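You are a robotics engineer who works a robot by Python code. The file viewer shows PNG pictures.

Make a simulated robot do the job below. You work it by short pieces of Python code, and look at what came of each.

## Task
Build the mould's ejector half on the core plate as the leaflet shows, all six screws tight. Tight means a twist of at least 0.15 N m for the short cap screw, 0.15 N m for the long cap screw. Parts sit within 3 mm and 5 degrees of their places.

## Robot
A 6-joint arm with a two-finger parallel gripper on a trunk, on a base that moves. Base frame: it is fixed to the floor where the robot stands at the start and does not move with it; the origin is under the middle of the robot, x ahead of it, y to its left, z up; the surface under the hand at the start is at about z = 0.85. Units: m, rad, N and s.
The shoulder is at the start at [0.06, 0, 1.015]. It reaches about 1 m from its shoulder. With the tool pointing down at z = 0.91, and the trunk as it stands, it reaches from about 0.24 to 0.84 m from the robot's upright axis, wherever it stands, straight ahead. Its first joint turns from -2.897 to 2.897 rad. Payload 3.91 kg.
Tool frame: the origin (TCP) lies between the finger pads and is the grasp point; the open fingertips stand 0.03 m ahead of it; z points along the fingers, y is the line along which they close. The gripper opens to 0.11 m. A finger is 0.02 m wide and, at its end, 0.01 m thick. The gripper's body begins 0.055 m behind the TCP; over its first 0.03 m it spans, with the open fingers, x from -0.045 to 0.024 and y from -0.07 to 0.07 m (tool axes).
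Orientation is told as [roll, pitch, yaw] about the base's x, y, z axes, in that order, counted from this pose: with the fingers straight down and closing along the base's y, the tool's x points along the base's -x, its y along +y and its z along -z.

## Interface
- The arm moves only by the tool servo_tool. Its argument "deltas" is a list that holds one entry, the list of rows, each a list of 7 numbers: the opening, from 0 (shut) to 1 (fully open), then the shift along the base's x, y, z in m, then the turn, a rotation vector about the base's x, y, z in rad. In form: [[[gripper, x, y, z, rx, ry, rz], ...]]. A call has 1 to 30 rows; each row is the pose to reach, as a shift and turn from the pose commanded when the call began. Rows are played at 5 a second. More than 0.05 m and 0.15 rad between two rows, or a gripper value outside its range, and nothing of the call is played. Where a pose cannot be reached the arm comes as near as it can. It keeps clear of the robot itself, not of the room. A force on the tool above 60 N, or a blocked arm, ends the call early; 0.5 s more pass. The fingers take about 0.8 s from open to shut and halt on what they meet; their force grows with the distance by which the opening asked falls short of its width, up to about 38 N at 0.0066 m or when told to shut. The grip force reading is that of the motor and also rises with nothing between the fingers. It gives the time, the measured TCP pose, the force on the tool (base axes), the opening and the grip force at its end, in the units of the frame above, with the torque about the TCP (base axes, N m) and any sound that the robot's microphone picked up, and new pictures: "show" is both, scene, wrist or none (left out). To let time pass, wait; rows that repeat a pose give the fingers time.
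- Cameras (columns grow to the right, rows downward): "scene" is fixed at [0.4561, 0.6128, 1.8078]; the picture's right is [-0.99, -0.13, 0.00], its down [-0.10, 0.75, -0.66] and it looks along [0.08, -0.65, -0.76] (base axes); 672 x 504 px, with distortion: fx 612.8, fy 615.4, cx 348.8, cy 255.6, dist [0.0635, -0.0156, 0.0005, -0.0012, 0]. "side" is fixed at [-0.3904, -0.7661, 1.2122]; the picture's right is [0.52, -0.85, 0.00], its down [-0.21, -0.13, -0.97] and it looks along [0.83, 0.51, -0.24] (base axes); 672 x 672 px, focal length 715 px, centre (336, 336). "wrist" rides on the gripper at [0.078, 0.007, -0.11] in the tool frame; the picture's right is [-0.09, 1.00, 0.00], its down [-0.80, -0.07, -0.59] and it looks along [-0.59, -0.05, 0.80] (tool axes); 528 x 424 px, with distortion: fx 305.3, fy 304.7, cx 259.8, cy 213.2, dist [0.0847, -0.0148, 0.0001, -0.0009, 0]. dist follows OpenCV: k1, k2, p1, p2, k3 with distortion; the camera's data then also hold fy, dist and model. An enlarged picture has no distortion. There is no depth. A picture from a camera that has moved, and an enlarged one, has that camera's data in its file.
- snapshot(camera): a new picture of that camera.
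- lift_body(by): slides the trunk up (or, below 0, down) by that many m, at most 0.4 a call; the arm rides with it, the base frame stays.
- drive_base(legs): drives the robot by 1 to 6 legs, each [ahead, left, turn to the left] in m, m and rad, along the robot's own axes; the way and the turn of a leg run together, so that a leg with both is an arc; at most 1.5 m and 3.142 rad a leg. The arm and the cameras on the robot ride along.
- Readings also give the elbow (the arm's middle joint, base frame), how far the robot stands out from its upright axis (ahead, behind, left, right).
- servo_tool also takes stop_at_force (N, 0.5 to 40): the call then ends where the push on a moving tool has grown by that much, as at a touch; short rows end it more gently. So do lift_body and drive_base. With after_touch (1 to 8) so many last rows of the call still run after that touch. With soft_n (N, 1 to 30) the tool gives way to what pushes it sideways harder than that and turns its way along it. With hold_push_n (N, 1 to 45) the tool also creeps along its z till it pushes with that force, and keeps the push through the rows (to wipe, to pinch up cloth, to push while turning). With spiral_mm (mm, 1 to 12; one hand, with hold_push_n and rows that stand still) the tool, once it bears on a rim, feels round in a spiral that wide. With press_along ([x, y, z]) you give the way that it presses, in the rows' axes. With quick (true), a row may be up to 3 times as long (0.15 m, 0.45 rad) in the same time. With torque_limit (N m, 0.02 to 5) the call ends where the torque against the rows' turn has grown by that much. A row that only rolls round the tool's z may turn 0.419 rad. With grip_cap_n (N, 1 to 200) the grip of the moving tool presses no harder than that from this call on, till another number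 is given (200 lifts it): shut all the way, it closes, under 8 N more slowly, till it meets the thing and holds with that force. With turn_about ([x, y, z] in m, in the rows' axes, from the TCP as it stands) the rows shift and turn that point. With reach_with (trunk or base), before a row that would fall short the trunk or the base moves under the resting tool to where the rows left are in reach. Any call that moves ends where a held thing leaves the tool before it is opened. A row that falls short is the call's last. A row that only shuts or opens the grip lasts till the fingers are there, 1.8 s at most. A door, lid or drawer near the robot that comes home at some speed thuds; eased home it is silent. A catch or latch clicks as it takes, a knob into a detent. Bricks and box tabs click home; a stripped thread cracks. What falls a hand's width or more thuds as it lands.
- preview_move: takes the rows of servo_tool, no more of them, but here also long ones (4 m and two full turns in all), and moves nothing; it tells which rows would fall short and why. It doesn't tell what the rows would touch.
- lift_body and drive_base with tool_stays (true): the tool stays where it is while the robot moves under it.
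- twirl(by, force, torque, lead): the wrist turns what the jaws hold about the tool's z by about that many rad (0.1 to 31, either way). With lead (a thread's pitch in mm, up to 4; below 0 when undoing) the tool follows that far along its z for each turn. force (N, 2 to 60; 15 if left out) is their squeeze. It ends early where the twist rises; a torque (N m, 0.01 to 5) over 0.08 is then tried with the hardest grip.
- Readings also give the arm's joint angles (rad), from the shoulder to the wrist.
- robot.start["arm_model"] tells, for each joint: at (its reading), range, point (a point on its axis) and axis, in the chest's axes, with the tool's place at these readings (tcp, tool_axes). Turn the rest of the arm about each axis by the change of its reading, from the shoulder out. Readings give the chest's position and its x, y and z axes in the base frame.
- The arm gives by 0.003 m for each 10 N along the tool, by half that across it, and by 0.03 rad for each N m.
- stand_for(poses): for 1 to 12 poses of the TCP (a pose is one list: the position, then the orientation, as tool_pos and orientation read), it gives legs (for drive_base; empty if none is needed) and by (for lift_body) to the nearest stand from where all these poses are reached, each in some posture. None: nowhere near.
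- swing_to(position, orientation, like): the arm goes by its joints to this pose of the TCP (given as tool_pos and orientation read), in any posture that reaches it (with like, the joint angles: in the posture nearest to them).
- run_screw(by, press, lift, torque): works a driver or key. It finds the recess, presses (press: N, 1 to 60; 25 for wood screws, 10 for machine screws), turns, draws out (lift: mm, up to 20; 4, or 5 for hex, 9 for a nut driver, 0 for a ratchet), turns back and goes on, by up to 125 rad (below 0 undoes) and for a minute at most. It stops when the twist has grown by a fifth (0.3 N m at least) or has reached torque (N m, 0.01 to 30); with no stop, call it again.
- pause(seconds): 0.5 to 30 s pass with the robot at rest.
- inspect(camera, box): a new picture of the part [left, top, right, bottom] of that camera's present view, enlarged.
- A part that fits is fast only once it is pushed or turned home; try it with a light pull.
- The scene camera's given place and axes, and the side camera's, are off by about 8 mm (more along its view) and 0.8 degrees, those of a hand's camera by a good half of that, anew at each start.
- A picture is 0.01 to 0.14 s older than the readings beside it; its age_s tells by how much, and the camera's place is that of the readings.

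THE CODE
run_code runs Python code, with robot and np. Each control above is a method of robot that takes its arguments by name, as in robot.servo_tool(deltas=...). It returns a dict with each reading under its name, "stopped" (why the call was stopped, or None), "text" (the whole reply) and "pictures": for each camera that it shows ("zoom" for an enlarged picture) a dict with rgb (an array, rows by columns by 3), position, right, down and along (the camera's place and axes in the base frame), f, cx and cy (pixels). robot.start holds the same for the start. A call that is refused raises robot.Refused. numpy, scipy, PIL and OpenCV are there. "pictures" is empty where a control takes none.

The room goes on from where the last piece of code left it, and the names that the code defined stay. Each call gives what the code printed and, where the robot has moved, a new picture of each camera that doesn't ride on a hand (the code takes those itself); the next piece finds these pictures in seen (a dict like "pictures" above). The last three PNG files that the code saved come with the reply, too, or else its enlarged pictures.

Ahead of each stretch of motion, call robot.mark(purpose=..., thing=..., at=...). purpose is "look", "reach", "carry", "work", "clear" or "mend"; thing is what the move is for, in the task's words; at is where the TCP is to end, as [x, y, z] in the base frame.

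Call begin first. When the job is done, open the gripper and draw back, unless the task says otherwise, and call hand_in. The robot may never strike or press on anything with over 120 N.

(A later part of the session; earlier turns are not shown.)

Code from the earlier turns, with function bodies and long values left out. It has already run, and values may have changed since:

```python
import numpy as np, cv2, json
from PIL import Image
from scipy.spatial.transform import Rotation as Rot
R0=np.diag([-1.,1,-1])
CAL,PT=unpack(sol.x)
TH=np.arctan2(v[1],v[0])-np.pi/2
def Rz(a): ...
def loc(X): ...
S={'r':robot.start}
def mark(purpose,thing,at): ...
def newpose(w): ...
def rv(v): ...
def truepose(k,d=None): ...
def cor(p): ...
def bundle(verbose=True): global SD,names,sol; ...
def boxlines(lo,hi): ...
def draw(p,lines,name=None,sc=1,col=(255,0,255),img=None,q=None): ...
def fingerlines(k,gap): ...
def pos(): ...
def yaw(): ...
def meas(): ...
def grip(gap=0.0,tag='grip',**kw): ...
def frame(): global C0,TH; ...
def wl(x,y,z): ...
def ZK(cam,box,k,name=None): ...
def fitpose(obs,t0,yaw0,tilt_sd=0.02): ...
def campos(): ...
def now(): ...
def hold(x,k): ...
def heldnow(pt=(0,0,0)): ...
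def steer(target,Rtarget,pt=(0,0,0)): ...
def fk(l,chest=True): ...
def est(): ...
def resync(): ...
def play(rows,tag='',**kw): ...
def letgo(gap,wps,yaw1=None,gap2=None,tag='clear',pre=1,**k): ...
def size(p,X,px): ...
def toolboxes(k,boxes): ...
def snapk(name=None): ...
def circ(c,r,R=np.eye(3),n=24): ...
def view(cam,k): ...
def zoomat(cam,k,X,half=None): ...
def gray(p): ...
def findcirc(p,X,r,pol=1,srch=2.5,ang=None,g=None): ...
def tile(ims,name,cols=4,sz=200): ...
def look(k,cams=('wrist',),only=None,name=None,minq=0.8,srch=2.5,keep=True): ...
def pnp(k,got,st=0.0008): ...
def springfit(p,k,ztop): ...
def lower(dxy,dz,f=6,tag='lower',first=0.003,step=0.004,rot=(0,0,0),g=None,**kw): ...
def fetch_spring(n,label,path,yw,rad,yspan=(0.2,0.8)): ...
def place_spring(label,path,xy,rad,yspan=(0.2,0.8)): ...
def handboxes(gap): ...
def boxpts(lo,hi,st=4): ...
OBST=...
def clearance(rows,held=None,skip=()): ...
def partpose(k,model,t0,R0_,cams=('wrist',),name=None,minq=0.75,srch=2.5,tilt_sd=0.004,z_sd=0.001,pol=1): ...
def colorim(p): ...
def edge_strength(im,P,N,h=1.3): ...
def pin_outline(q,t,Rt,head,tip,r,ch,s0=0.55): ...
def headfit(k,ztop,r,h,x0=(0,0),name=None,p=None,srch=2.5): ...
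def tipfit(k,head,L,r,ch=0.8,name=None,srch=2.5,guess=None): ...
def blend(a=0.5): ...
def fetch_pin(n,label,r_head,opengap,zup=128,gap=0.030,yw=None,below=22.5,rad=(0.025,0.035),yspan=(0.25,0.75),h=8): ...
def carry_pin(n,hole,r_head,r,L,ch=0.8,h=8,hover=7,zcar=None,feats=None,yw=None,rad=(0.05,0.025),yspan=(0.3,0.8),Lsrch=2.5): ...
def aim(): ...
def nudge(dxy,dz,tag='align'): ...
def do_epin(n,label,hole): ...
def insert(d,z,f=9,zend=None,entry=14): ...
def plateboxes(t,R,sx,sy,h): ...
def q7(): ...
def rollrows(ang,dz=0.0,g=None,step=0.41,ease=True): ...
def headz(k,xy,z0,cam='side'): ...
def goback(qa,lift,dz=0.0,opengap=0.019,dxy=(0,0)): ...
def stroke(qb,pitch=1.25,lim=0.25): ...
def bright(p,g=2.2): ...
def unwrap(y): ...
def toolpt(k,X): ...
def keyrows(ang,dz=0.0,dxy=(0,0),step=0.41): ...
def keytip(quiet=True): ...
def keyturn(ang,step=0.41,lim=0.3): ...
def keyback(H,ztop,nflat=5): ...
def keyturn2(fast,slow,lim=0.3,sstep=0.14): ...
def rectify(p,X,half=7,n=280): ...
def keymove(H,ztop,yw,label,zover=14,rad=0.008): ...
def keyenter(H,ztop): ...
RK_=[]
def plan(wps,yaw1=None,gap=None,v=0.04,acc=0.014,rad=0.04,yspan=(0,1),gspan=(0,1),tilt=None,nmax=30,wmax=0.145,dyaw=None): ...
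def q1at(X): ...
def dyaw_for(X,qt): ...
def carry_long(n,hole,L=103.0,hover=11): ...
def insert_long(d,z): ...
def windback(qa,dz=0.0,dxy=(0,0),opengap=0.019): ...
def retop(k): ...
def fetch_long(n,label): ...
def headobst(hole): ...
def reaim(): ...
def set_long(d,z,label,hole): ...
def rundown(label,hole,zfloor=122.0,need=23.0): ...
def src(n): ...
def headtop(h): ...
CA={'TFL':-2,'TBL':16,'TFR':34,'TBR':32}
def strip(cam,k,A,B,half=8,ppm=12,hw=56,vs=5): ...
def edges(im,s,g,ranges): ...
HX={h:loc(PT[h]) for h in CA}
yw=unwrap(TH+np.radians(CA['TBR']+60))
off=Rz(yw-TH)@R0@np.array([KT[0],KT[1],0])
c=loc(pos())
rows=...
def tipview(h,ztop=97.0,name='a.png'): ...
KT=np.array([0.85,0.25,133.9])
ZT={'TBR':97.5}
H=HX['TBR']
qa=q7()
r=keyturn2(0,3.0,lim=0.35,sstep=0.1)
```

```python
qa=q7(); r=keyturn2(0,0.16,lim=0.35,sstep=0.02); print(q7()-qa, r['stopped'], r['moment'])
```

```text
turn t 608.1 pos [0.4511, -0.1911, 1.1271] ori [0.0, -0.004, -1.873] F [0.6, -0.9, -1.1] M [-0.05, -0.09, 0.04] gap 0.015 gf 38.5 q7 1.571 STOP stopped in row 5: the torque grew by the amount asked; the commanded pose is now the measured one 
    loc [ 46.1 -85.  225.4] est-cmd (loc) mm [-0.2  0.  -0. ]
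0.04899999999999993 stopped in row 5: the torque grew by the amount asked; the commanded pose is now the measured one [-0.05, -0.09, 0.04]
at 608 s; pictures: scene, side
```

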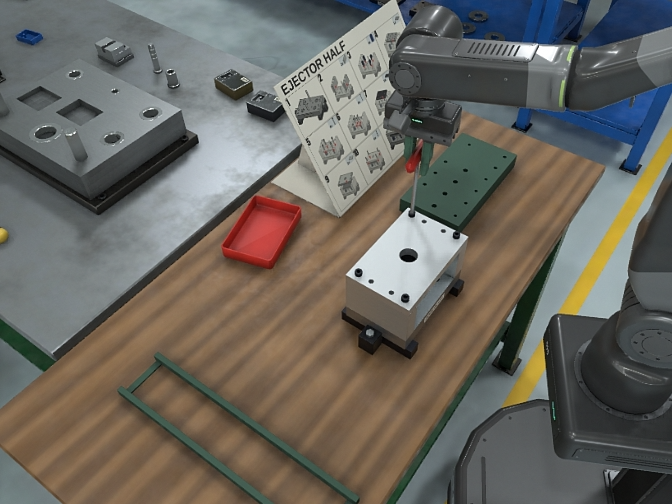

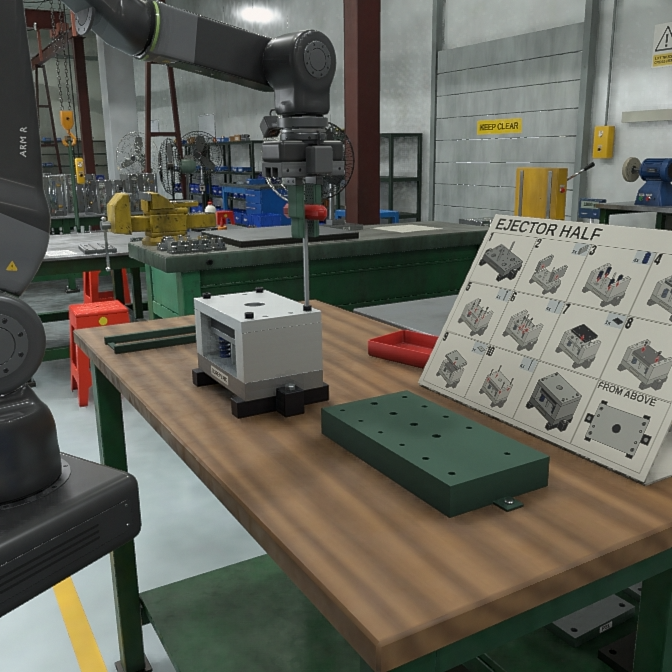

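```python
def pickyaw(h,qt):
    dy=dyaw_for(PT[h],qt); y=yaw()+dy; b=TH+np.radians(CA[h]); y2=b+np.round((y-b)/(np.pi/3))*np.pi/3
    print('   dyaw',round(y2-yaw(),2),'q7 there',round(qt-(y2-y),2)); return y2-yaw()
def keymove2(h,ztop,dy,label,zover=20,rad=0.012,wmax=0.3):
    H=HX[h]; ax=S['Rc'][:,2]; c=loc(pos()); yw=yaw()+dy; off=Rz(yw-TH)@R0@np.array([KT[0],KT[1],0])
    mark('work',label,wl(H[0],H[1],ztop+KT[2]-5))
    pre=[0,0,0,0,*(ax*-0.04)]; Rc0=S['Rc'].copy(); S['Rc']=rv(pre[4:])@Rc0
    zc=ztop+KT[2]+zover
    try: rows=plan([wl(c[0],c[1],zc),wl(H[0]-off[0],H[1]-off[1],zc),wl(H[0]-off[0],H[1]-off[1],ztop+KT[2]+4)],dyaw=dy-0.04,rad=rad,yspan=(0.13,0.88),v=0.03,acc=0.005,nmax=29,wmax=wmax)
    finally: S['Rc']=Rc0
    for r_ in rows:
        w_=Rot.from_matrix(rv(r_[4:])@rv(pre[4:])).as_rotvec()
        r_[4:]=w_ if abs(w_[2]-r_[6]-0.04)<0.02 and np.abs(w_[:2]).max()<0.05 else r_[4:]+pre[4:]
    return np.vstack([pre,rows])
ZT.update(TFL=97.7,TBL=97.2,TFR=97.6)
dy=pickyaw('TFL',-1.4); rows=keymove2('TFL',ZT['TFL'],dy,'first long cap screw')
print(np.round(np.c_[[loc(pos()+r[1:4]) for r in rows],rows[:,4:]],2))
```

```text
dyaw 3.44 q7 there -1.41
[[ 46.08 -84.96 225.45   0.     0.     0.04]
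 [ 46.08 -84.96 227.56   0.     0.     0.04]
 [ 46.08 -84.96 231.77   0.     0.     0.04]
 [ 46.08 -84.96 238.09   0.     0.     0.04]
 [ 45.42 -83.74 246.31   0.     0.     0.04]
 [ 41.34 -76.17 251.5    0.     0.     0.07]
 [ 35.34 -65.04 251.6    0.     0.     0.27]
 [ 29.34 -53.91 251.6    0.     0.     0.49]
 [ 23.34 -42.79 251.6    0.     0.     0.74]
 [ 17.34 -31.66 251.6    0.     0.     1.  ]
 [ 11.34 -20.53 251.6    0.     0.     1.28]
 [  5.34  -9.4  251.6    0.     0.     1.57]
 [ -0.66   1.73 251.6    0.     0.     1.86]
 [ -6.66  12.85 251.6    0.     0.01   2.15]
 [-12.66  23.98 251.6    0.     0.01   2.43]
 [-18.66  35.11 251.6    0.     0.01   2.7 ]
 [-24.66  46.24 251.6    0.     0.01   2.95]
 [-30.66  57.36 251.6    0.     0.01   3.18]
 [-36.66  68.49 251.6    0.     0.01   3.38]
 [-41.66  77.76 251.45   0.     0.01   3.44]
 [-45.13  84.2  247.77   0.     0.01   3.44]
 [-46.16  86.1  241.92   0.     0.01   3.44]
 [-46.22  86.22 237.71   0.     0.01   3.44]
 [-46.22  86.22 235.6    0.     0.01   3.44]]
at 608 s; pictures: none, as the robot has not moved
```

```python
play(rows,'key over',quick=True); tip=tipview('TFL')
```

```text
key over t 613.7 pos [0.4495, 0.0023, 1.1364] ori [0.002, 0.0, 1.567] F [0.0, 0.4, -1.5] M [0.01, 0.02, 0.0] gap 0.015 gf 38.1 q7 -1.391   
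    loc [-46.6  85.5 235.3] est-cmd (loc) mm [-0.4 -0.7 -0.3]
   key tip [-46.64  85.39 101.93] 2
scene [-0.89 -0.46  0.  ] expected 0.52 [[-2.25, 3.67, 0.71], [-2.25, 3.67, 0.71], [-2.25, 3.67, 0.71]]
side [ 0.94 -0.34  0.  ] expected -0.58 [[-3.92, 1.92, -1.0], [-3.92, 2.67, -0.62], [-4.0, 1.92, -1.04]]
at 614 s; pictures: scene, side, a.png
```

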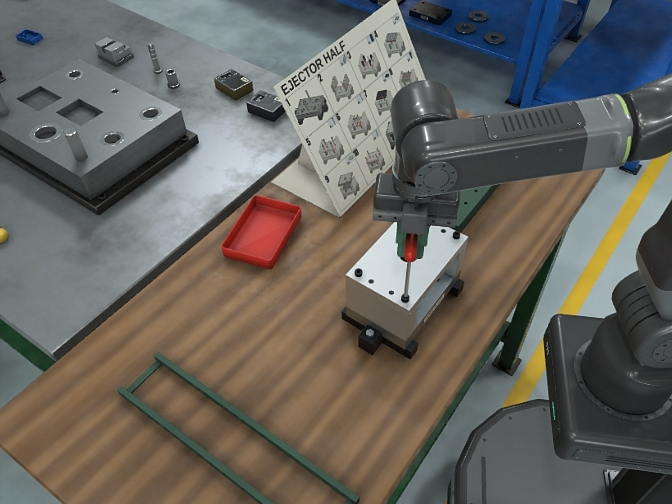

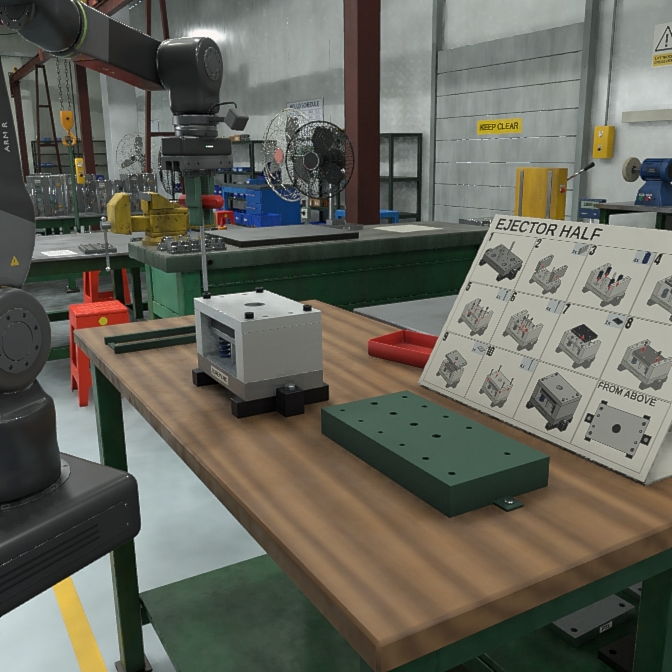

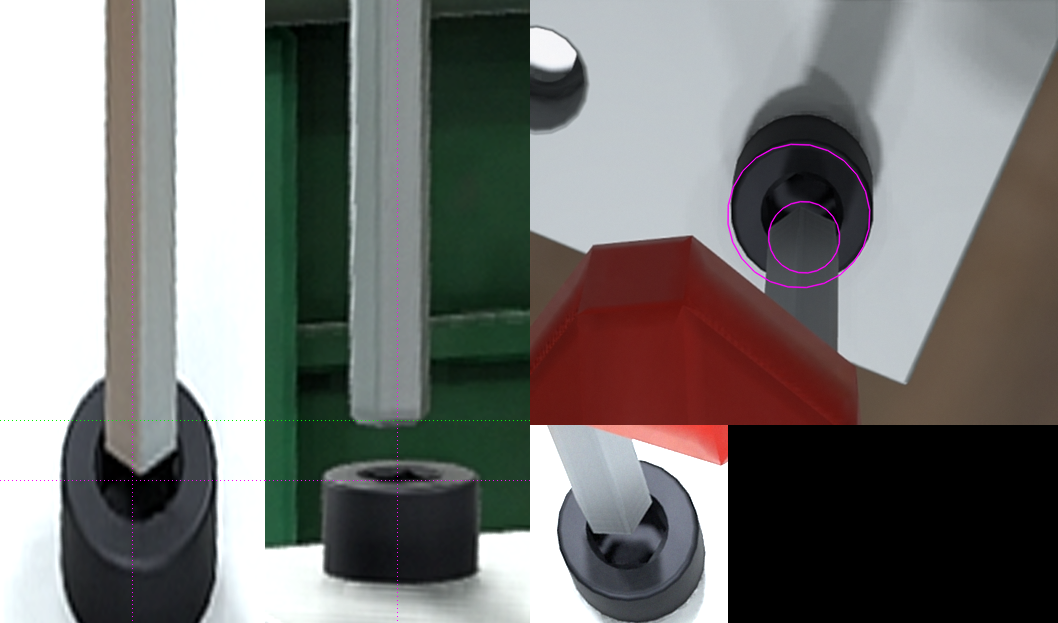

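```python
HX['TFL']=np.array([-46.0,84.55,89]); dep=keyenter(HX['TFL'],ZT['TFL'])
if dep>3.8:
    qa=q7(); r=keyturn2(0,4.15,lim=0.35,sstep=0.14); print(q7()-qa, r['stopped'])
tip=tipview('TFL')
```

```text
key tip [-46.64  85.39 101.93] 2
enter t 615.0 pos [0.4499, 0.0027, 1.1286] ori [-0.001, 0.002, 1.567] F [1.1, -0.2, 1.6] M [-0.05, -0.1, -0.03] gap 0.015 gf 37.7 q7 -1.393   
    loc [-46.4  85.4 226.9] est-cmd (loc) mm [-0.7 -0.2  1.5]
   depth 4.7288322824358175
turn t 621.6 pos [0.448, 0.001, 1.1275] ori [0.0, 0.001, -1.725] F [0.7, 0.3, -0.9] M [0.01, -0.12, 0.01] gap 0.015 gf 38.3 q7 1.894 STOP stopped in row 25: the torque grew by the amount asked; the commanded pose is now the measured one 
    loc [-46.6  83.3 226. ] est-cmd (loc) mm [-0.5 -0.8  1.4]
3.287 stopped in row 25: the torque grew by the amount asked; the commanded pose is now the measured one
   key tip [-46.28  84.94  91.96] 2
scene [-0.89 -0.46  0.  ] expected 0.07 [[-2.67, 3.58, 0.46], [-2.75, 3.5, 0.38], [-2.83, 3.42, 0.29]]
side [ 0.94 -0.34  0.  ] expected -0.4 [[-3.5, 3.42, -0.04], [-3.5, 3.42, -0.04], [-3.5, 3.42, -0.04]]
at 622 s; pictures: scene, side, a.png
```

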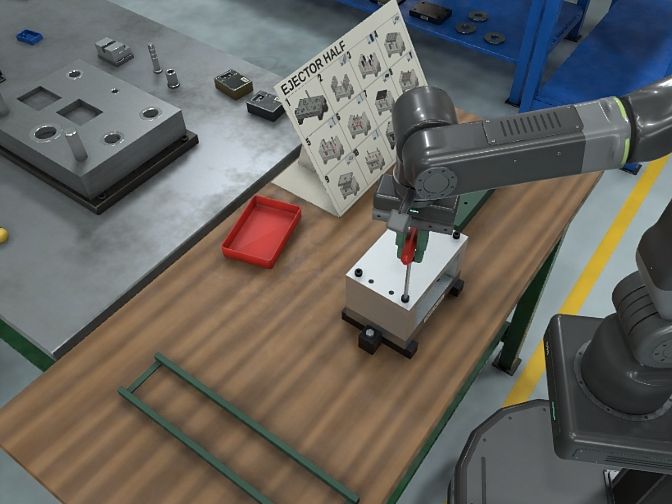

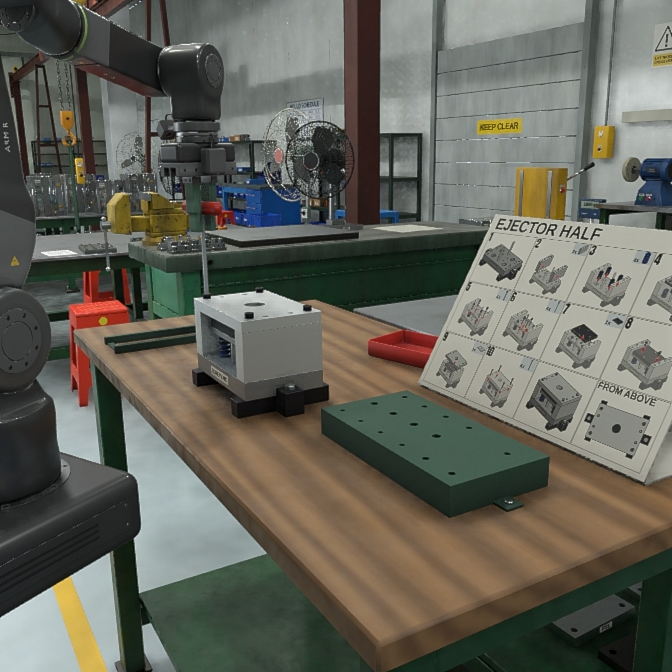

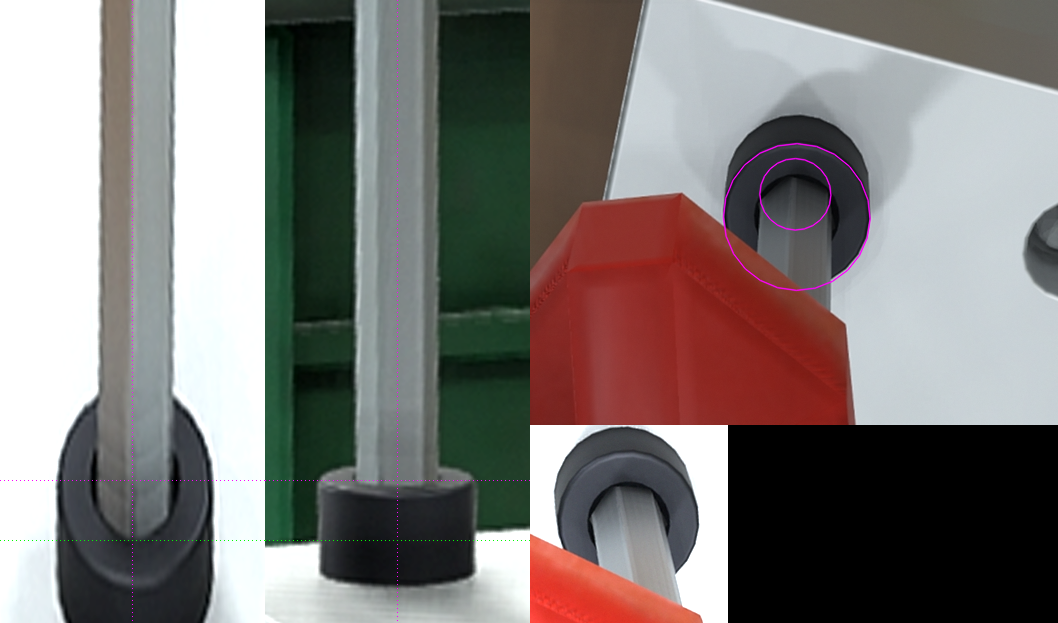

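```python
qa=q7(); r=keyturn2(0,0.16,lim=0.35,sstep=0.02); print(q7()-qa, r['stopped'])
if r['stopped']:
    dy=pickyaw('TBL',0.0); rows=keymove2('TBL',ZT['TBL'],dy,'second long cap screw')
    print(np.round(np.c_[[loc(pos()+r[1:4]) for r in rows],rows[:,6]],1).T)
    play(rows,'key over',quick=True); tip=tipview('TBL')
```

```text
turn t 622.9 pos [0.4477, 0.0009, 1.1275] ori [0.004, 0.004, -1.764] F [0.3, 0.4, -2.3] M [0.01, -0.11, 0.02] gap 0.015 gf 37.6 q7 1.934 STOP stopped in row 5: the torque grew by the amount asked; the commanded pose is now the measured one 
    loc [-47.   83.  226.1] est-cmd (loc) mm [-0.2 -0.3  0.1]
0.040000000000000036 stopped in row 5: the torque grew by the amount asked; the commanded pose is now the measured one
   dyaw 1.55 q7 there 0.29
[[-47.  -47.  -47.  -46.8 -41.2 -28.2 -12.5   3.3  19.   32.1  42.3  46.5  46.8  46.8]
 [ 83.   83.   83.   83.   83.1  83.4  83.7  84.   84.3  84.6  84.8  84.9  84.9  84.9]
 [226.1 228.7 233.9 241.8 250.  251.1 251.1 251.1 251.1 251.1 249.3 242.9 237.7 235.1]
 [  0.    0.    0.    0.    0.2   0.4   0.6   0.9   1.2   1.4   1.5   1.6   1.6   1.6]]
key over t 626.2 pos [0.5326, -0.0422, 1.1372] ori [-0.005, 0.002, -0.213] F [0.3, 0.5, -0.7] M [0.03, -0.01, -0.01] gap 0.015 gf 38.2 q7 0.265   
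    loc [ 47.5  85.  235.6] est-cmd (loc) mm [0.7 0.2 0.5]
   key tip [ 46.34  84.78 101.72] 2
scene [-0.82 -0.57  0.  ] expected -0.26 [[-3.67, 2.67, -0.5], [-3.67, 2.67, -0.5], [-3.75, 2.67, -0.54]]
side [ 0.91 -0.4   0.  ] expected 0.4 [[-2.33, 4.25, 0.96], [-2.33, 4.25, 0.96], [-2.25, 4.25, 1.0]]
at 626 s; pictures: scene, side, a.png
```

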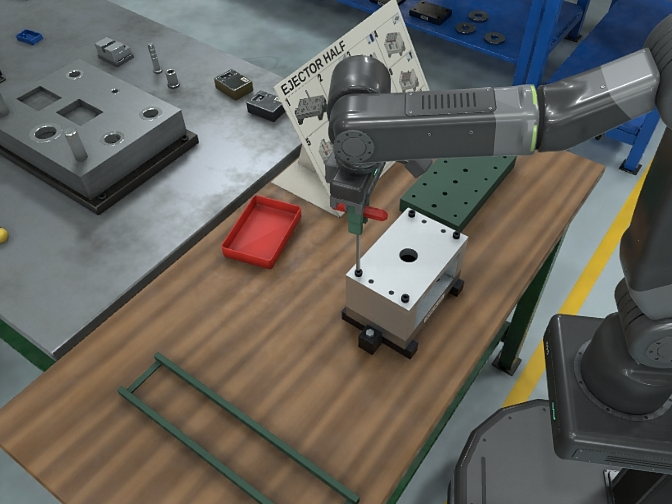

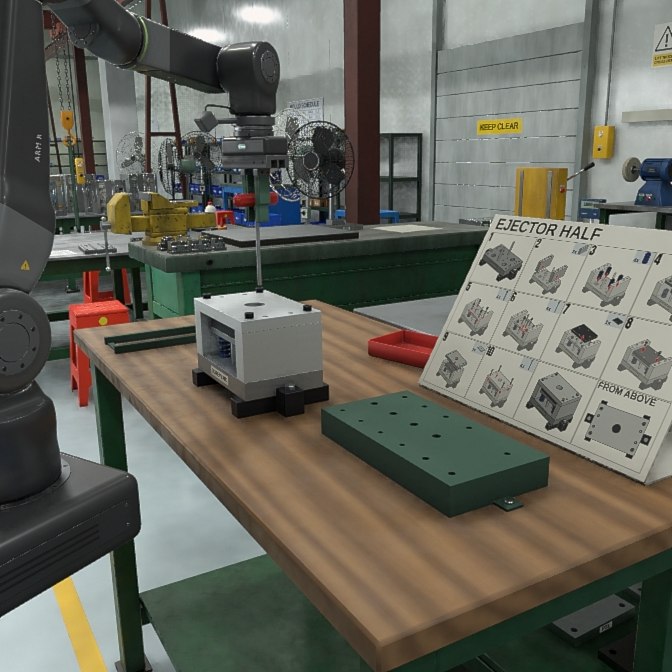

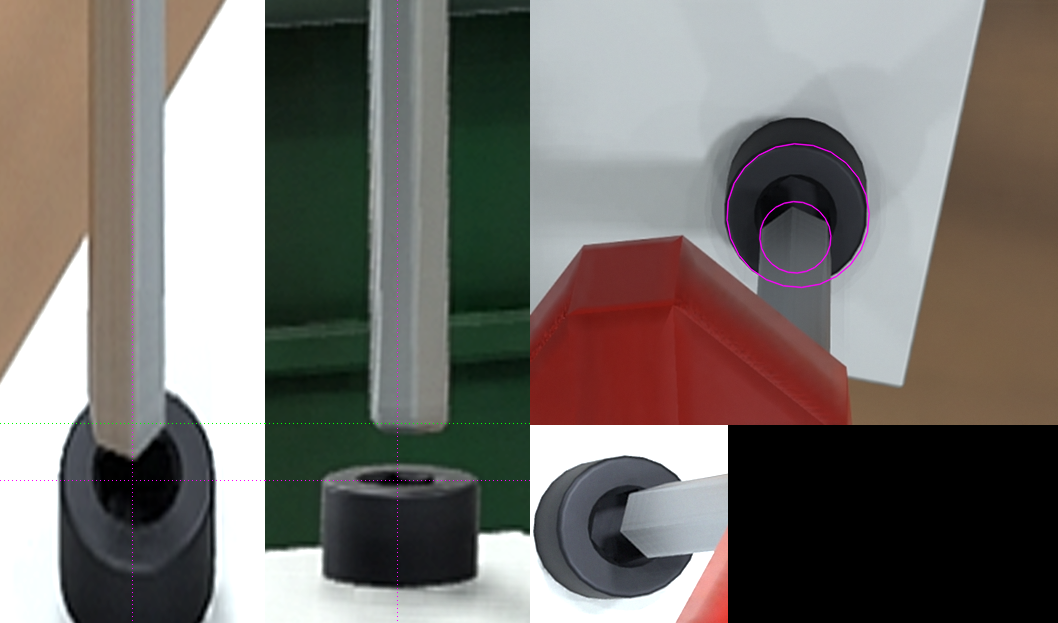

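```python
HX['TBL']=np.array([45.4,84.45,89]); dep=keyenter(HX['TBL'],ZT['TBL'])
if dep>3.8:
    qa=q7(); r=keyturn2(0,2.55,lim=0.35,sstep=0.14); print(q7()-qa, r['stopped'])
    if r['stopped']:
        qa=q7(); r=keyturn2(0,0.16,lim=0.35,sstep=0.02); print(q7()-qa, r['stopped'])
tip=tipview('TBL')
```

```text
key tip [ 46.34  84.78 101.72] 2
enter t 627.4 pos [0.532, -0.0424, 1.1286] ori [-0.005, 0.003, -0.213] F [-2.2, 0.5, 4.4] M [0.03, 0.19, -0.01] gap 0.015 gf 37.9 q7 0.265   
    loc [ 47.3  84.8 226.8] est-cmd (loc) mm [1.2 0.2 2.2]
   depth 4.313507463159354
turn t 631.6 pos [0.5306, -0.0421, 1.1277] ori [0.001, 0.0, -1.711] F [-0.7, -0.3, -0.8] M [0.03, -0.01, 0.04] gap 0.015 gf 37.5 q7 1.761 STOP stopped in row 12: the torque grew by the amount asked; the commanded pose is now the measured one 
    loc [ 45.9  83.9 226.1] est-cmd (loc) mm [ 1.4 -0.2  2. ]
1.496 stopped in row 12: the torque grew by the amount asked; the commanded pose is now the measured one
turn t 633.0 pos [0.5308, -0.0421, 1.1277] ori [-0.002, 0.0, -1.762] F [0.1, -0.1, -1.4] M [0.03, 0.01, 0.05] gap 0.015 gf 38.0 q7 1.813 STOP stopped in row 5: the torque grew by the amount asked; the commanded pose is now the measured one 
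    loc [ 46.2  84.2 226. ] est-cmd (loc) mm [ 0.5  0.2 -0. ]
0.052000000000000046 stopped in row 5: the torque grew by the amount asked; the commanded pose is now the measured one
   key tip [45.86 85.09 92.6 ] 3
scene [-0.83 -0.56  0.  ] expected -0.74 [[-3.67, 2.92, -0.38], [-3.67, 2.92, -0.38], [-3.67, 2.92, -0.38]]
side [ 0.91 -0.4   0.  ] expected 0.16 [[-2.75, 4.08, 0.67], [-2.75, 4.08, 0.67], [-2.75, 4.0, 0.62]]
at 633 s; pictures: scene, side, a.png
```

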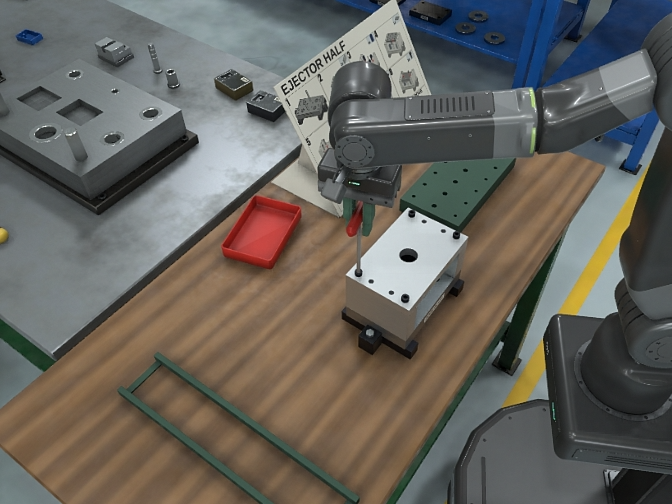

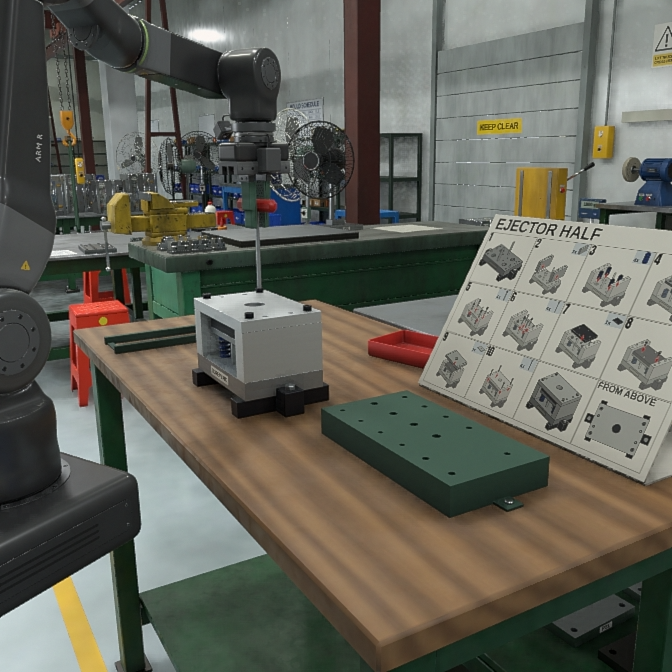

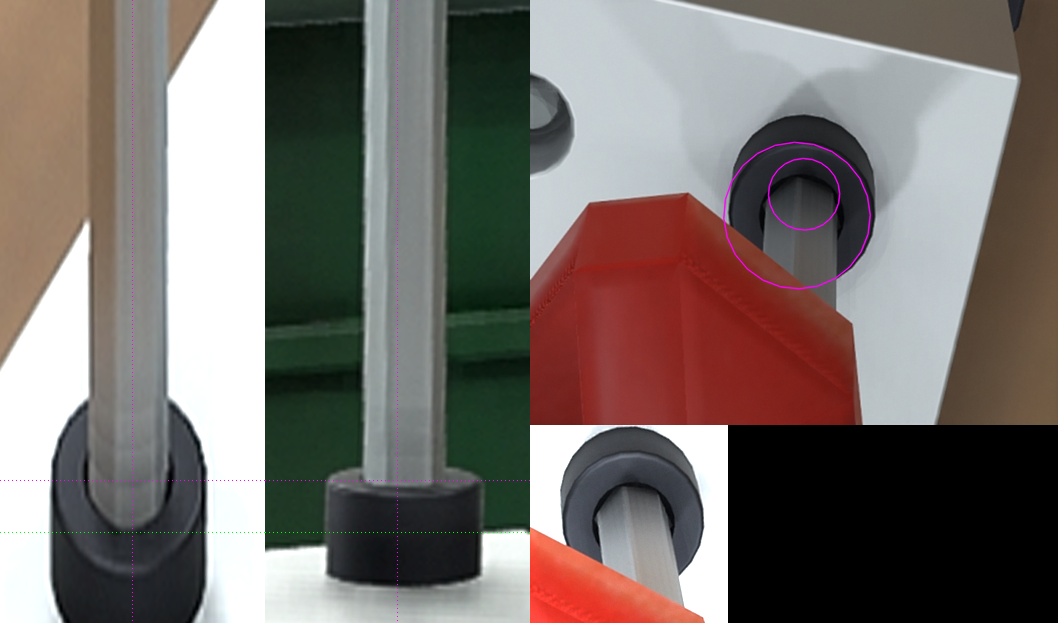

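```python
dy=pickyaw('TFR',-1.1); rows=keymove2('TFR',ZT['TFR'],dy,'third long cap screw')
print(np.round(np.c_[[loc(pos()+r[1:4]) for r in rows],rows[:,6]],1).T, np.abs(rows[:,4:6]).max())
play(rows,'key over',quick=True); tip=tipview('TFR')
```

```text
dyaw 2.91 q7 there -1.45
[[ 46.2  46.2  46.2  46.2  44.2  38.3  31.1  23.8  16.6   9.3   2.1  -5.2 -12.4 -19.7 -26.9 -34.2 -40.2 -44.8 -46.6 -46.7 -46.7]
 [ 84.2  84.2  84.2  84.1  80.4  69.9  56.9  43.8  30.8  17.8   4.7  -8.3 -21.3 -34.4 -47.4 -60.4 -71.3 -79.6 -82.7 -83.  -83. ]
 [226.  228.5 233.5 240.9 249.5 251.5 251.5 251.5 251.5 251.5 251.5 251.5 251.5 251.5 251.5 251.5 251.5 249.3 242.9 238.  235.5]
 [  0.    0.    0.    0.    0.    0.1   0.4   0.6   0.9   1.2   1.5   1.7   2.    2.3   2.6   2.8   2.9   2.9   2.9   2.9   2.9]] 0.0027956309397458787
key over t 637.6 pos [0.3697, -0.1467, 1.1371] ori [-0.003, -0.004, 1.154] F [0.5, -0.1, -0.9] M [0.02, -0.01, -0.03] gap 0.015 gf 37.8 q7 -1.403   
    loc [-46.6 -83.7 236. ] est-cmd (loc) mm [ 0.1 -0.7  0.5]
   key tip [-46.76 -83.51 102.16] 2
scene [-0.93 -0.36  0.  ] expected -0.26 [[-3.75, 1.92, -0.92], [-3.83, 2.92, -0.46], [-3.83, 2.92, -0.46]]
side [ 0.92 -0.39  0.  ] expected 0.01 [[-3.42, 3.58, 0.08], [-3.33, 3.5, 0.08], [-1.83, 3.25, 0.71]]
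at 638 s; pictures: scene, side, a.png
```

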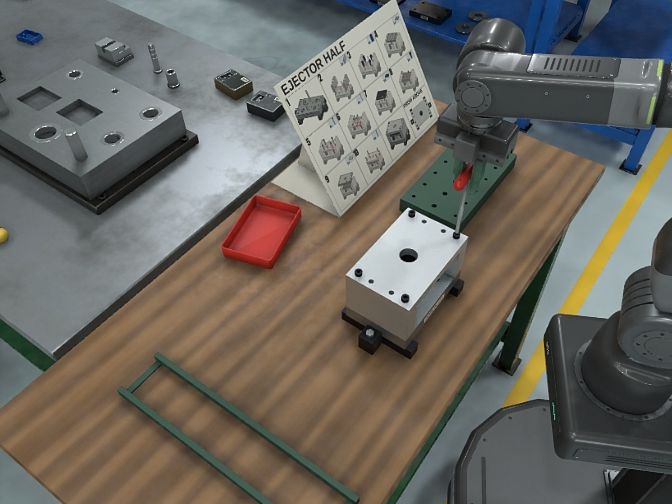

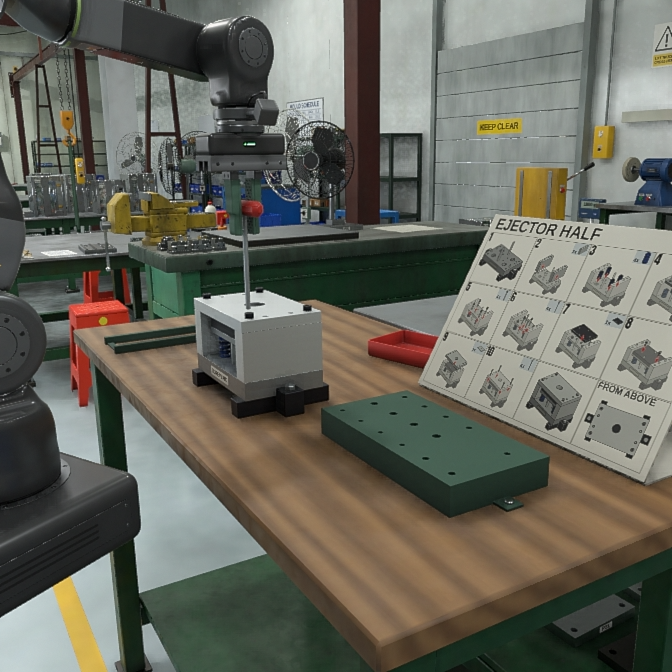

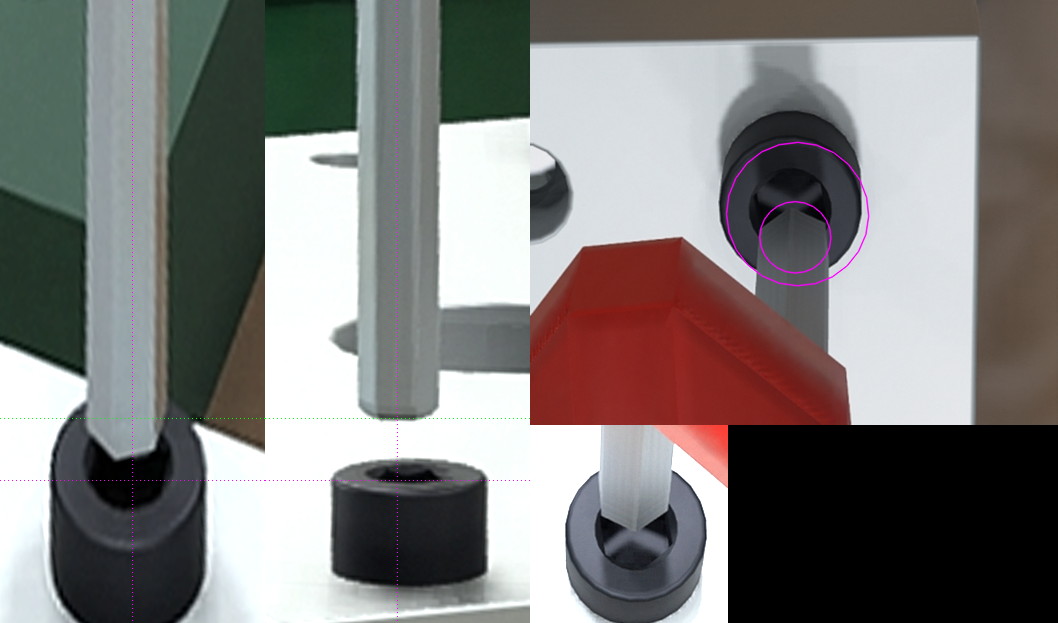

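```python
HX['TFR']=np.array([-46.3,-85.0,89]); dep=keyenter(HX['TFR'],ZT['TFR'])
if dep>3.8:
    qa=q7(); r=keyturn2(0,4.15,lim=0.35,sstep=0.14); print(q7()-qa, r['stopped'])
    if r['stopped']:
        qa=q7(); r=keyturn2(0,0.16,lim=0.35,sstep=0.02); print(q7()-qa, r['stopped'])
tip=tipview('TFR')
```

```text
key tip [-46.76 -83.51 102.16] 2
enter t 638.8 pos [0.3702, -0.1479, 1.1284] ori [-0.003, -0.005, 1.154] F [0.5, 0.2, 4.0] M [0.07, -0.01, 0.0] gap 0.015 gf 37.7 q7 -1.41   
    loc [-46.1 -84.8 226.5] est-cmd (loc) mm [ 0.3 -0.6  1.6]
   depth 4.998095146202644
turn t 645.5 pos [0.37, -0.1499, 1.1285] ori [-0.002, 0.006, -1.964] F [-0.1, 0.3, 0.6] M [0.05, 0.01, -0.01] gap 0.015 gf 38.1 q7 1.705 STOP stopped in row 24: the torque grew by the amount asked; the commanded pose is now the measured one 
    loc [-45.6 -86.  226.4] est-cmd (loc) mm [ 1.8 -0.7  2.3]
3.115 stopped in row 24: the torque grew by the amount asked; the commanded pose is now the measured one
turn t 646.7 pos [0.3703, -0.1497, 1.1285] ori [-0.005, 0.002, -2.006] F [-0.6, 0.3, -2.6] M [0.05, -0.01, 0.08] gap 0.015 gf 38.2 q7 1.749 STOP stopped in row 4: the torque grew by the amount asked; the commanded pose is now the measured one 
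    loc [-45.5 -85.9 226.3] est-cmd (loc) mm [ 0.2  0.1 -0.1]
0.04400000000000004 stopped in row 4: the torque grew by the amount asked; the commanded pose is now the measured one
   key tip [-46.48 -84.17  92.22] 2
scene [-0.93 -0.36  0.  ] expected -0.14 [[-3.5, 2.17, -0.67], [-3.58, 3.25, -0.17], [-3.58, 3.17, -0.21]]
side [ 0.92 -0.39  0.  ] expected -0.49 [[-3.33, 3.58, 0.12], [-3.33, 3.42, 0.04], [-1.92, 1.83, -0.04]]
at 647 s; pictures: scene, side, a.png
```

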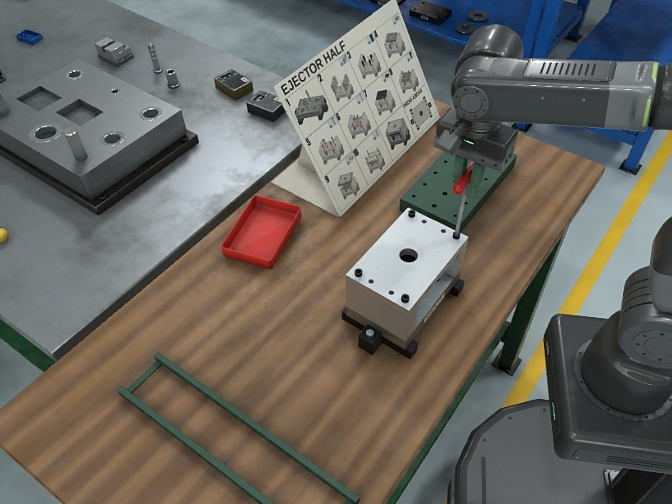

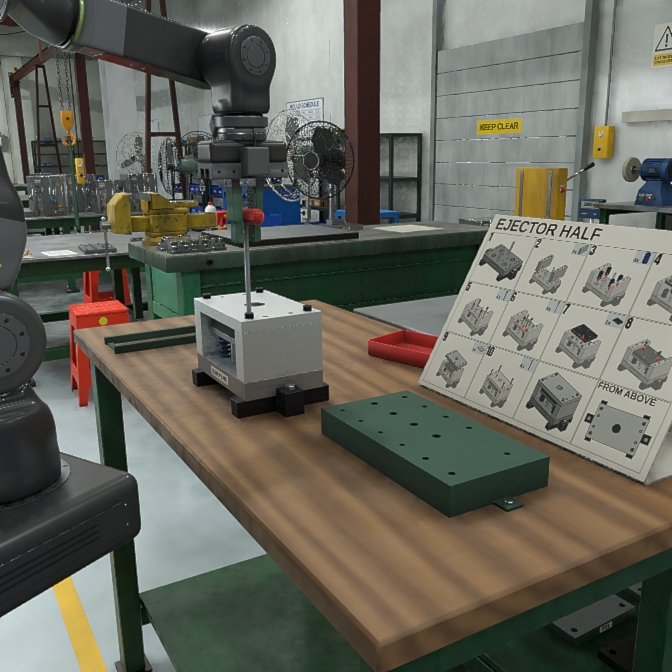

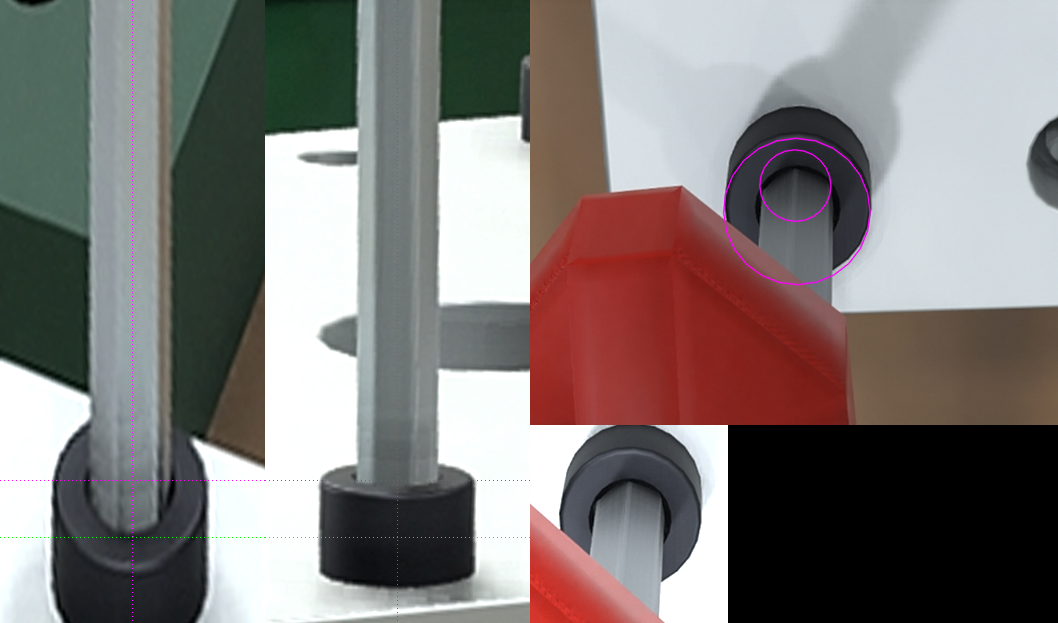

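```python
HK=loc(PT['rkeyb']); print(HK)
ax=S['Rc'][:,2]; c=loc(pos()); dy=TH-yaw(); off=R0@np.array([KT[0],KT[1],0])
mark('carry','hex key',wl(HK[0],HK[1],87))
pre=[0,0,0,0,*(ax*-0.04)]; Rc0=S['Rc'].copy(); S['Rc']=rv(pre[4:])@Rc0
try: rows=plan([wl(c[0],c[1],258),wl(HK[0]-off[0],HK[1]-off[1],170),wl(HK[0]-off[0],HK[1]-off[1],HK[2]+KT[2]+7)],dyaw=dy-0.04,rad=[0.015,0.035],yspan=(0.08,0.85),v=0.04,acc=0.007,nmax=29)
finally: S['Rc']=Rc0
for r_ in rows: r_[4:]=Rot.from_matrix(rv(r_[4:])@rv(pre[4:])).as_rotvec()
rows=np.vstack([pre,rows])
print(np.round(np.c_[[loc(pos()+r[1:4]) for r in rows],rows[:,6]],1).T)
cl={k_:v[0].item() for k_,v in clearance(rows,([-4,-4,30],[4,4,134]),skip=('TFR',)).items()}; print(cl)
assert cl.get('leaflet',99)>8
play(rows,'key to rack')
FE=[n for n in RK_ if n!='rkeyb']; HX['rack']=HK; tip=tipview('rack',HK[2])
```

```text
[ 104.8655 -445.6762  -16.1793]
[[ -45.5  -45.5  -45.5  -42.9  -34.8  -24.9  -13.5   -2.1    9.3   20.7   32.1   43.5   54.9   66.3   77.7   89.1   98.8  104.1  105.6  105.7  105.7]
 [ -85.9  -85.9  -85.9  -92.3 -111.4 -135.1 -162.2 -189.4 -216.5 -243.6 -270.8 -297.9 -325.  -352.2 -379.3 -406.4 -429.4 -442.1 -445.7 -445.9 -445.9]
 [ 226.3  231.6  242.2  254.9  251.8  246.   239.3  232.7  226.1  219.4  212.8  206.2  199.6  192.9  186.3  179.7  171.4  155.8  140.6  130.   124.7]
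 [   0.     0.     0.     0.     0.1    0.2    0.3    0.4    0.6    0.7    0.9    1.     1.1    1.3    1.4    1.5    1.5    1.5    1.5    1.5    1.5]]
{'top': 3.3}
key to rack t 652.0 pos [0.334, -0.5364, 1.0267] ori [0.001, 0.001, -0.495] F [0.7, 0.0, 0.6] M [-0.01, -0.02, -0.03] gap 0.015 gf 38.1 q7 -0.496   
    loc [ 105.1 -444.5  125. ] est-cmd (loc) mm [-0.6  1.5  0.2]
   key tip [ 105.14 -444.46   -8.72] 3
scene [-0.93 -0.37  0.  ] expected -0.7 [[-4.17, 1.83, -1.17], [-4.08, 1.75, -1.17], [-4.5, 1.75, -1.38]]
side [ 0.71 -0.7   0.  ] expected -0.66 [[-2.75, 3.17, 0.21], [-2.75, 3.08, 0.17], [-2.58, 2.92, 0.17]]
at 652 s; pictures: scene, side, a.png
```

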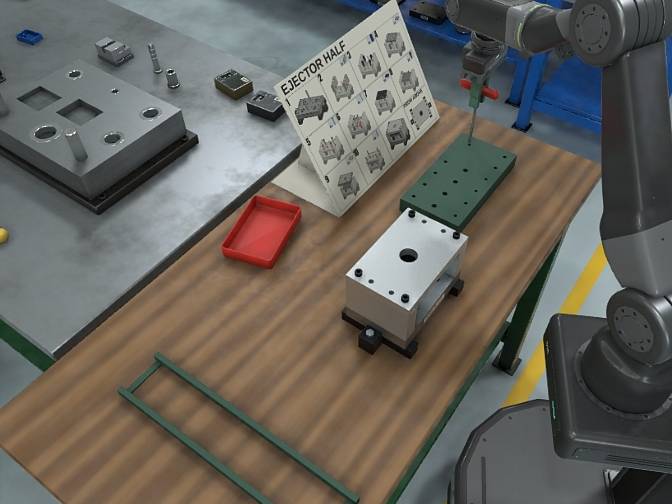

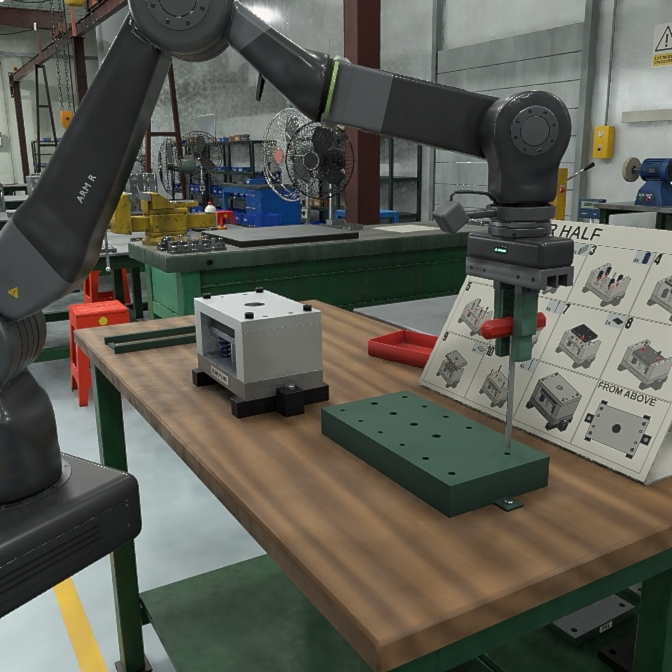

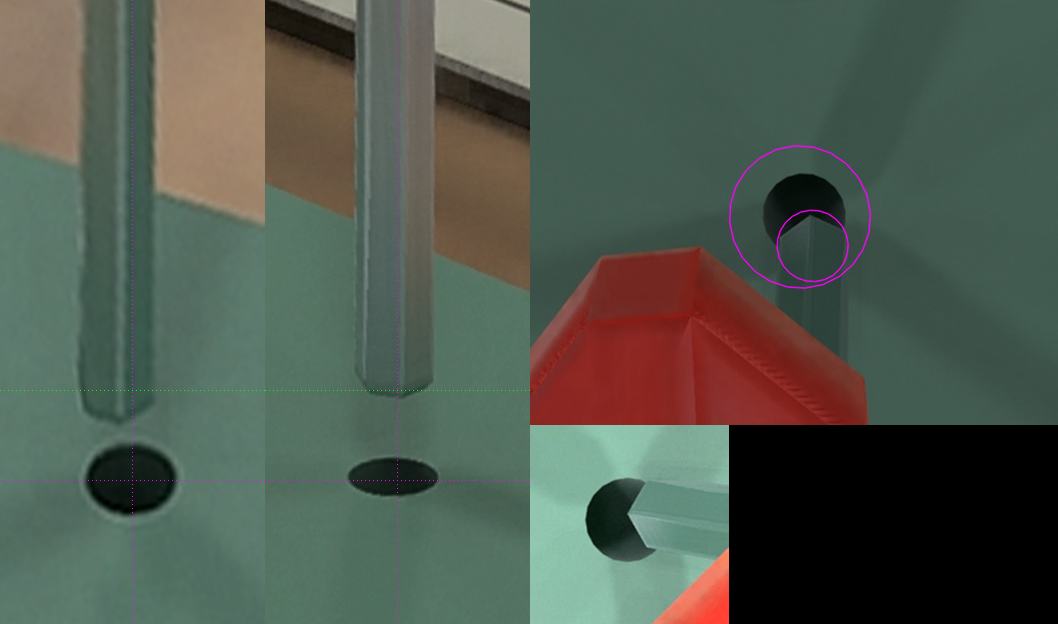

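```python
nudge([-1.0,-0.75],4.5); tip=tipview('rack',HK[2])
```

```text
align t 652.9 pos [0.332, -0.5363, 1.0217] ori [0.001, 0.001, -0.495] F [0.9, -0.5, -1.5] M [-0.01, -0.01, -0.01] gap 0.015 gf 38.0 q7 -0.499   
    loc [ 103.6 -445.6  120. ] est-cmd (loc) mm [-1.1  1.  -0.2]
   key tip [ 103.79 -445.45  -14.07] 3
scene [-0.93 -0.37  0.  ] expected 0.92 [[-2.58, 3.42, 0.42], [-2.75, 3.33, 0.29], [-2.92, 3.25, 0.17]]
side [ 0.71 -0.7   0.  ] expected -0.93 [[-3.0, 2.83, -0.08], [-3.08, 2.83, -0.12], [-2.75, 2.67, -0.04]]
at 653 s; pictures: scene, side, a.png
```

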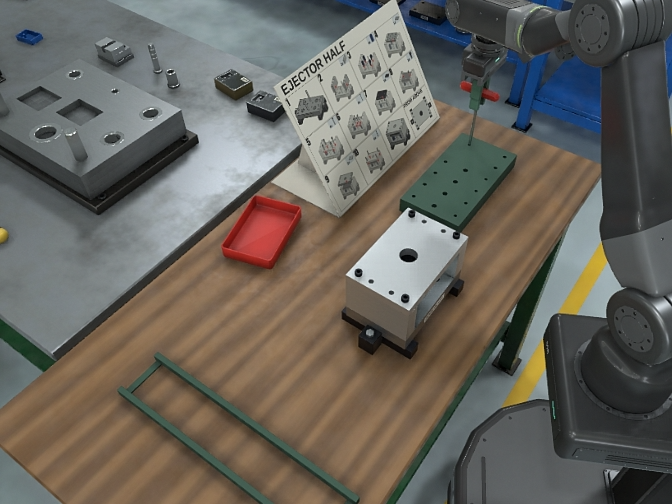

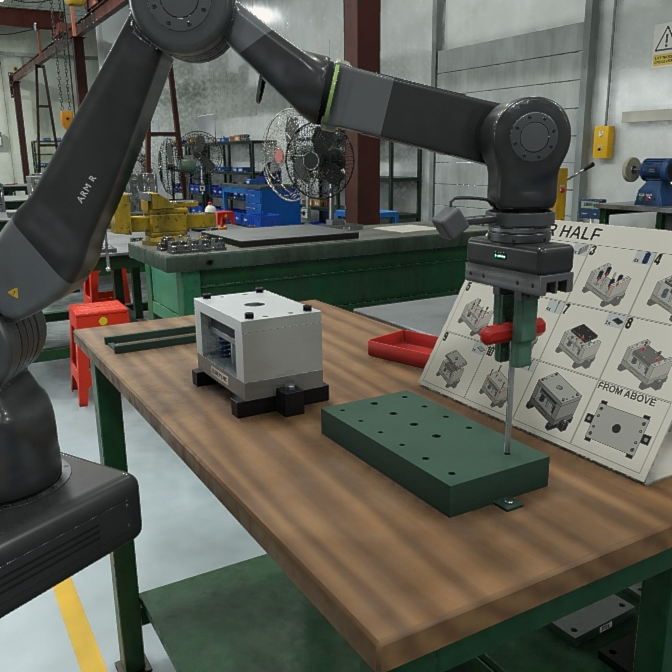

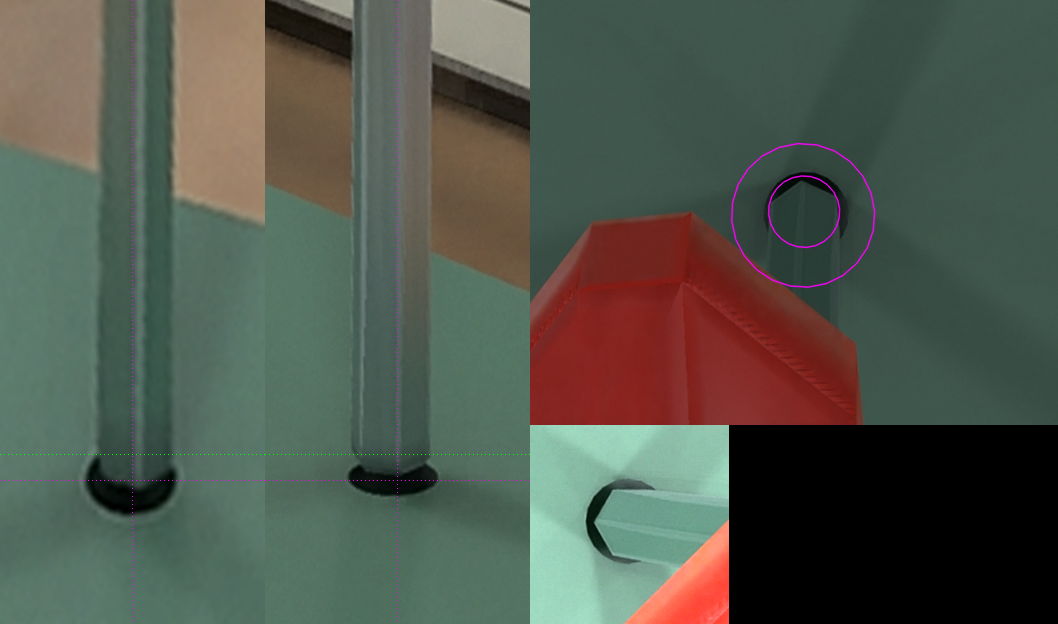

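```python
r=lower([0.25,0.0],33.5,f=6,first=0.002,step=0.005); print(loc(est()))
```

```text
lower t 654.8 pos [0.3329, -0.5362, 0.9903] ori [0.001, 0.0, -0.495] F [0.2, 0.8, 1.9] M [0.02, 0.01, 0.01] gap 0.015 gf 38.3 q7 -0.497   
    loc [ 104.3 -444.9   88.8] est-cmd (loc) mm [-0.6  1.8  2.1]
[ 104.3475 -444.8838   88.8162]
at 655 s; pictures: scene, side
```

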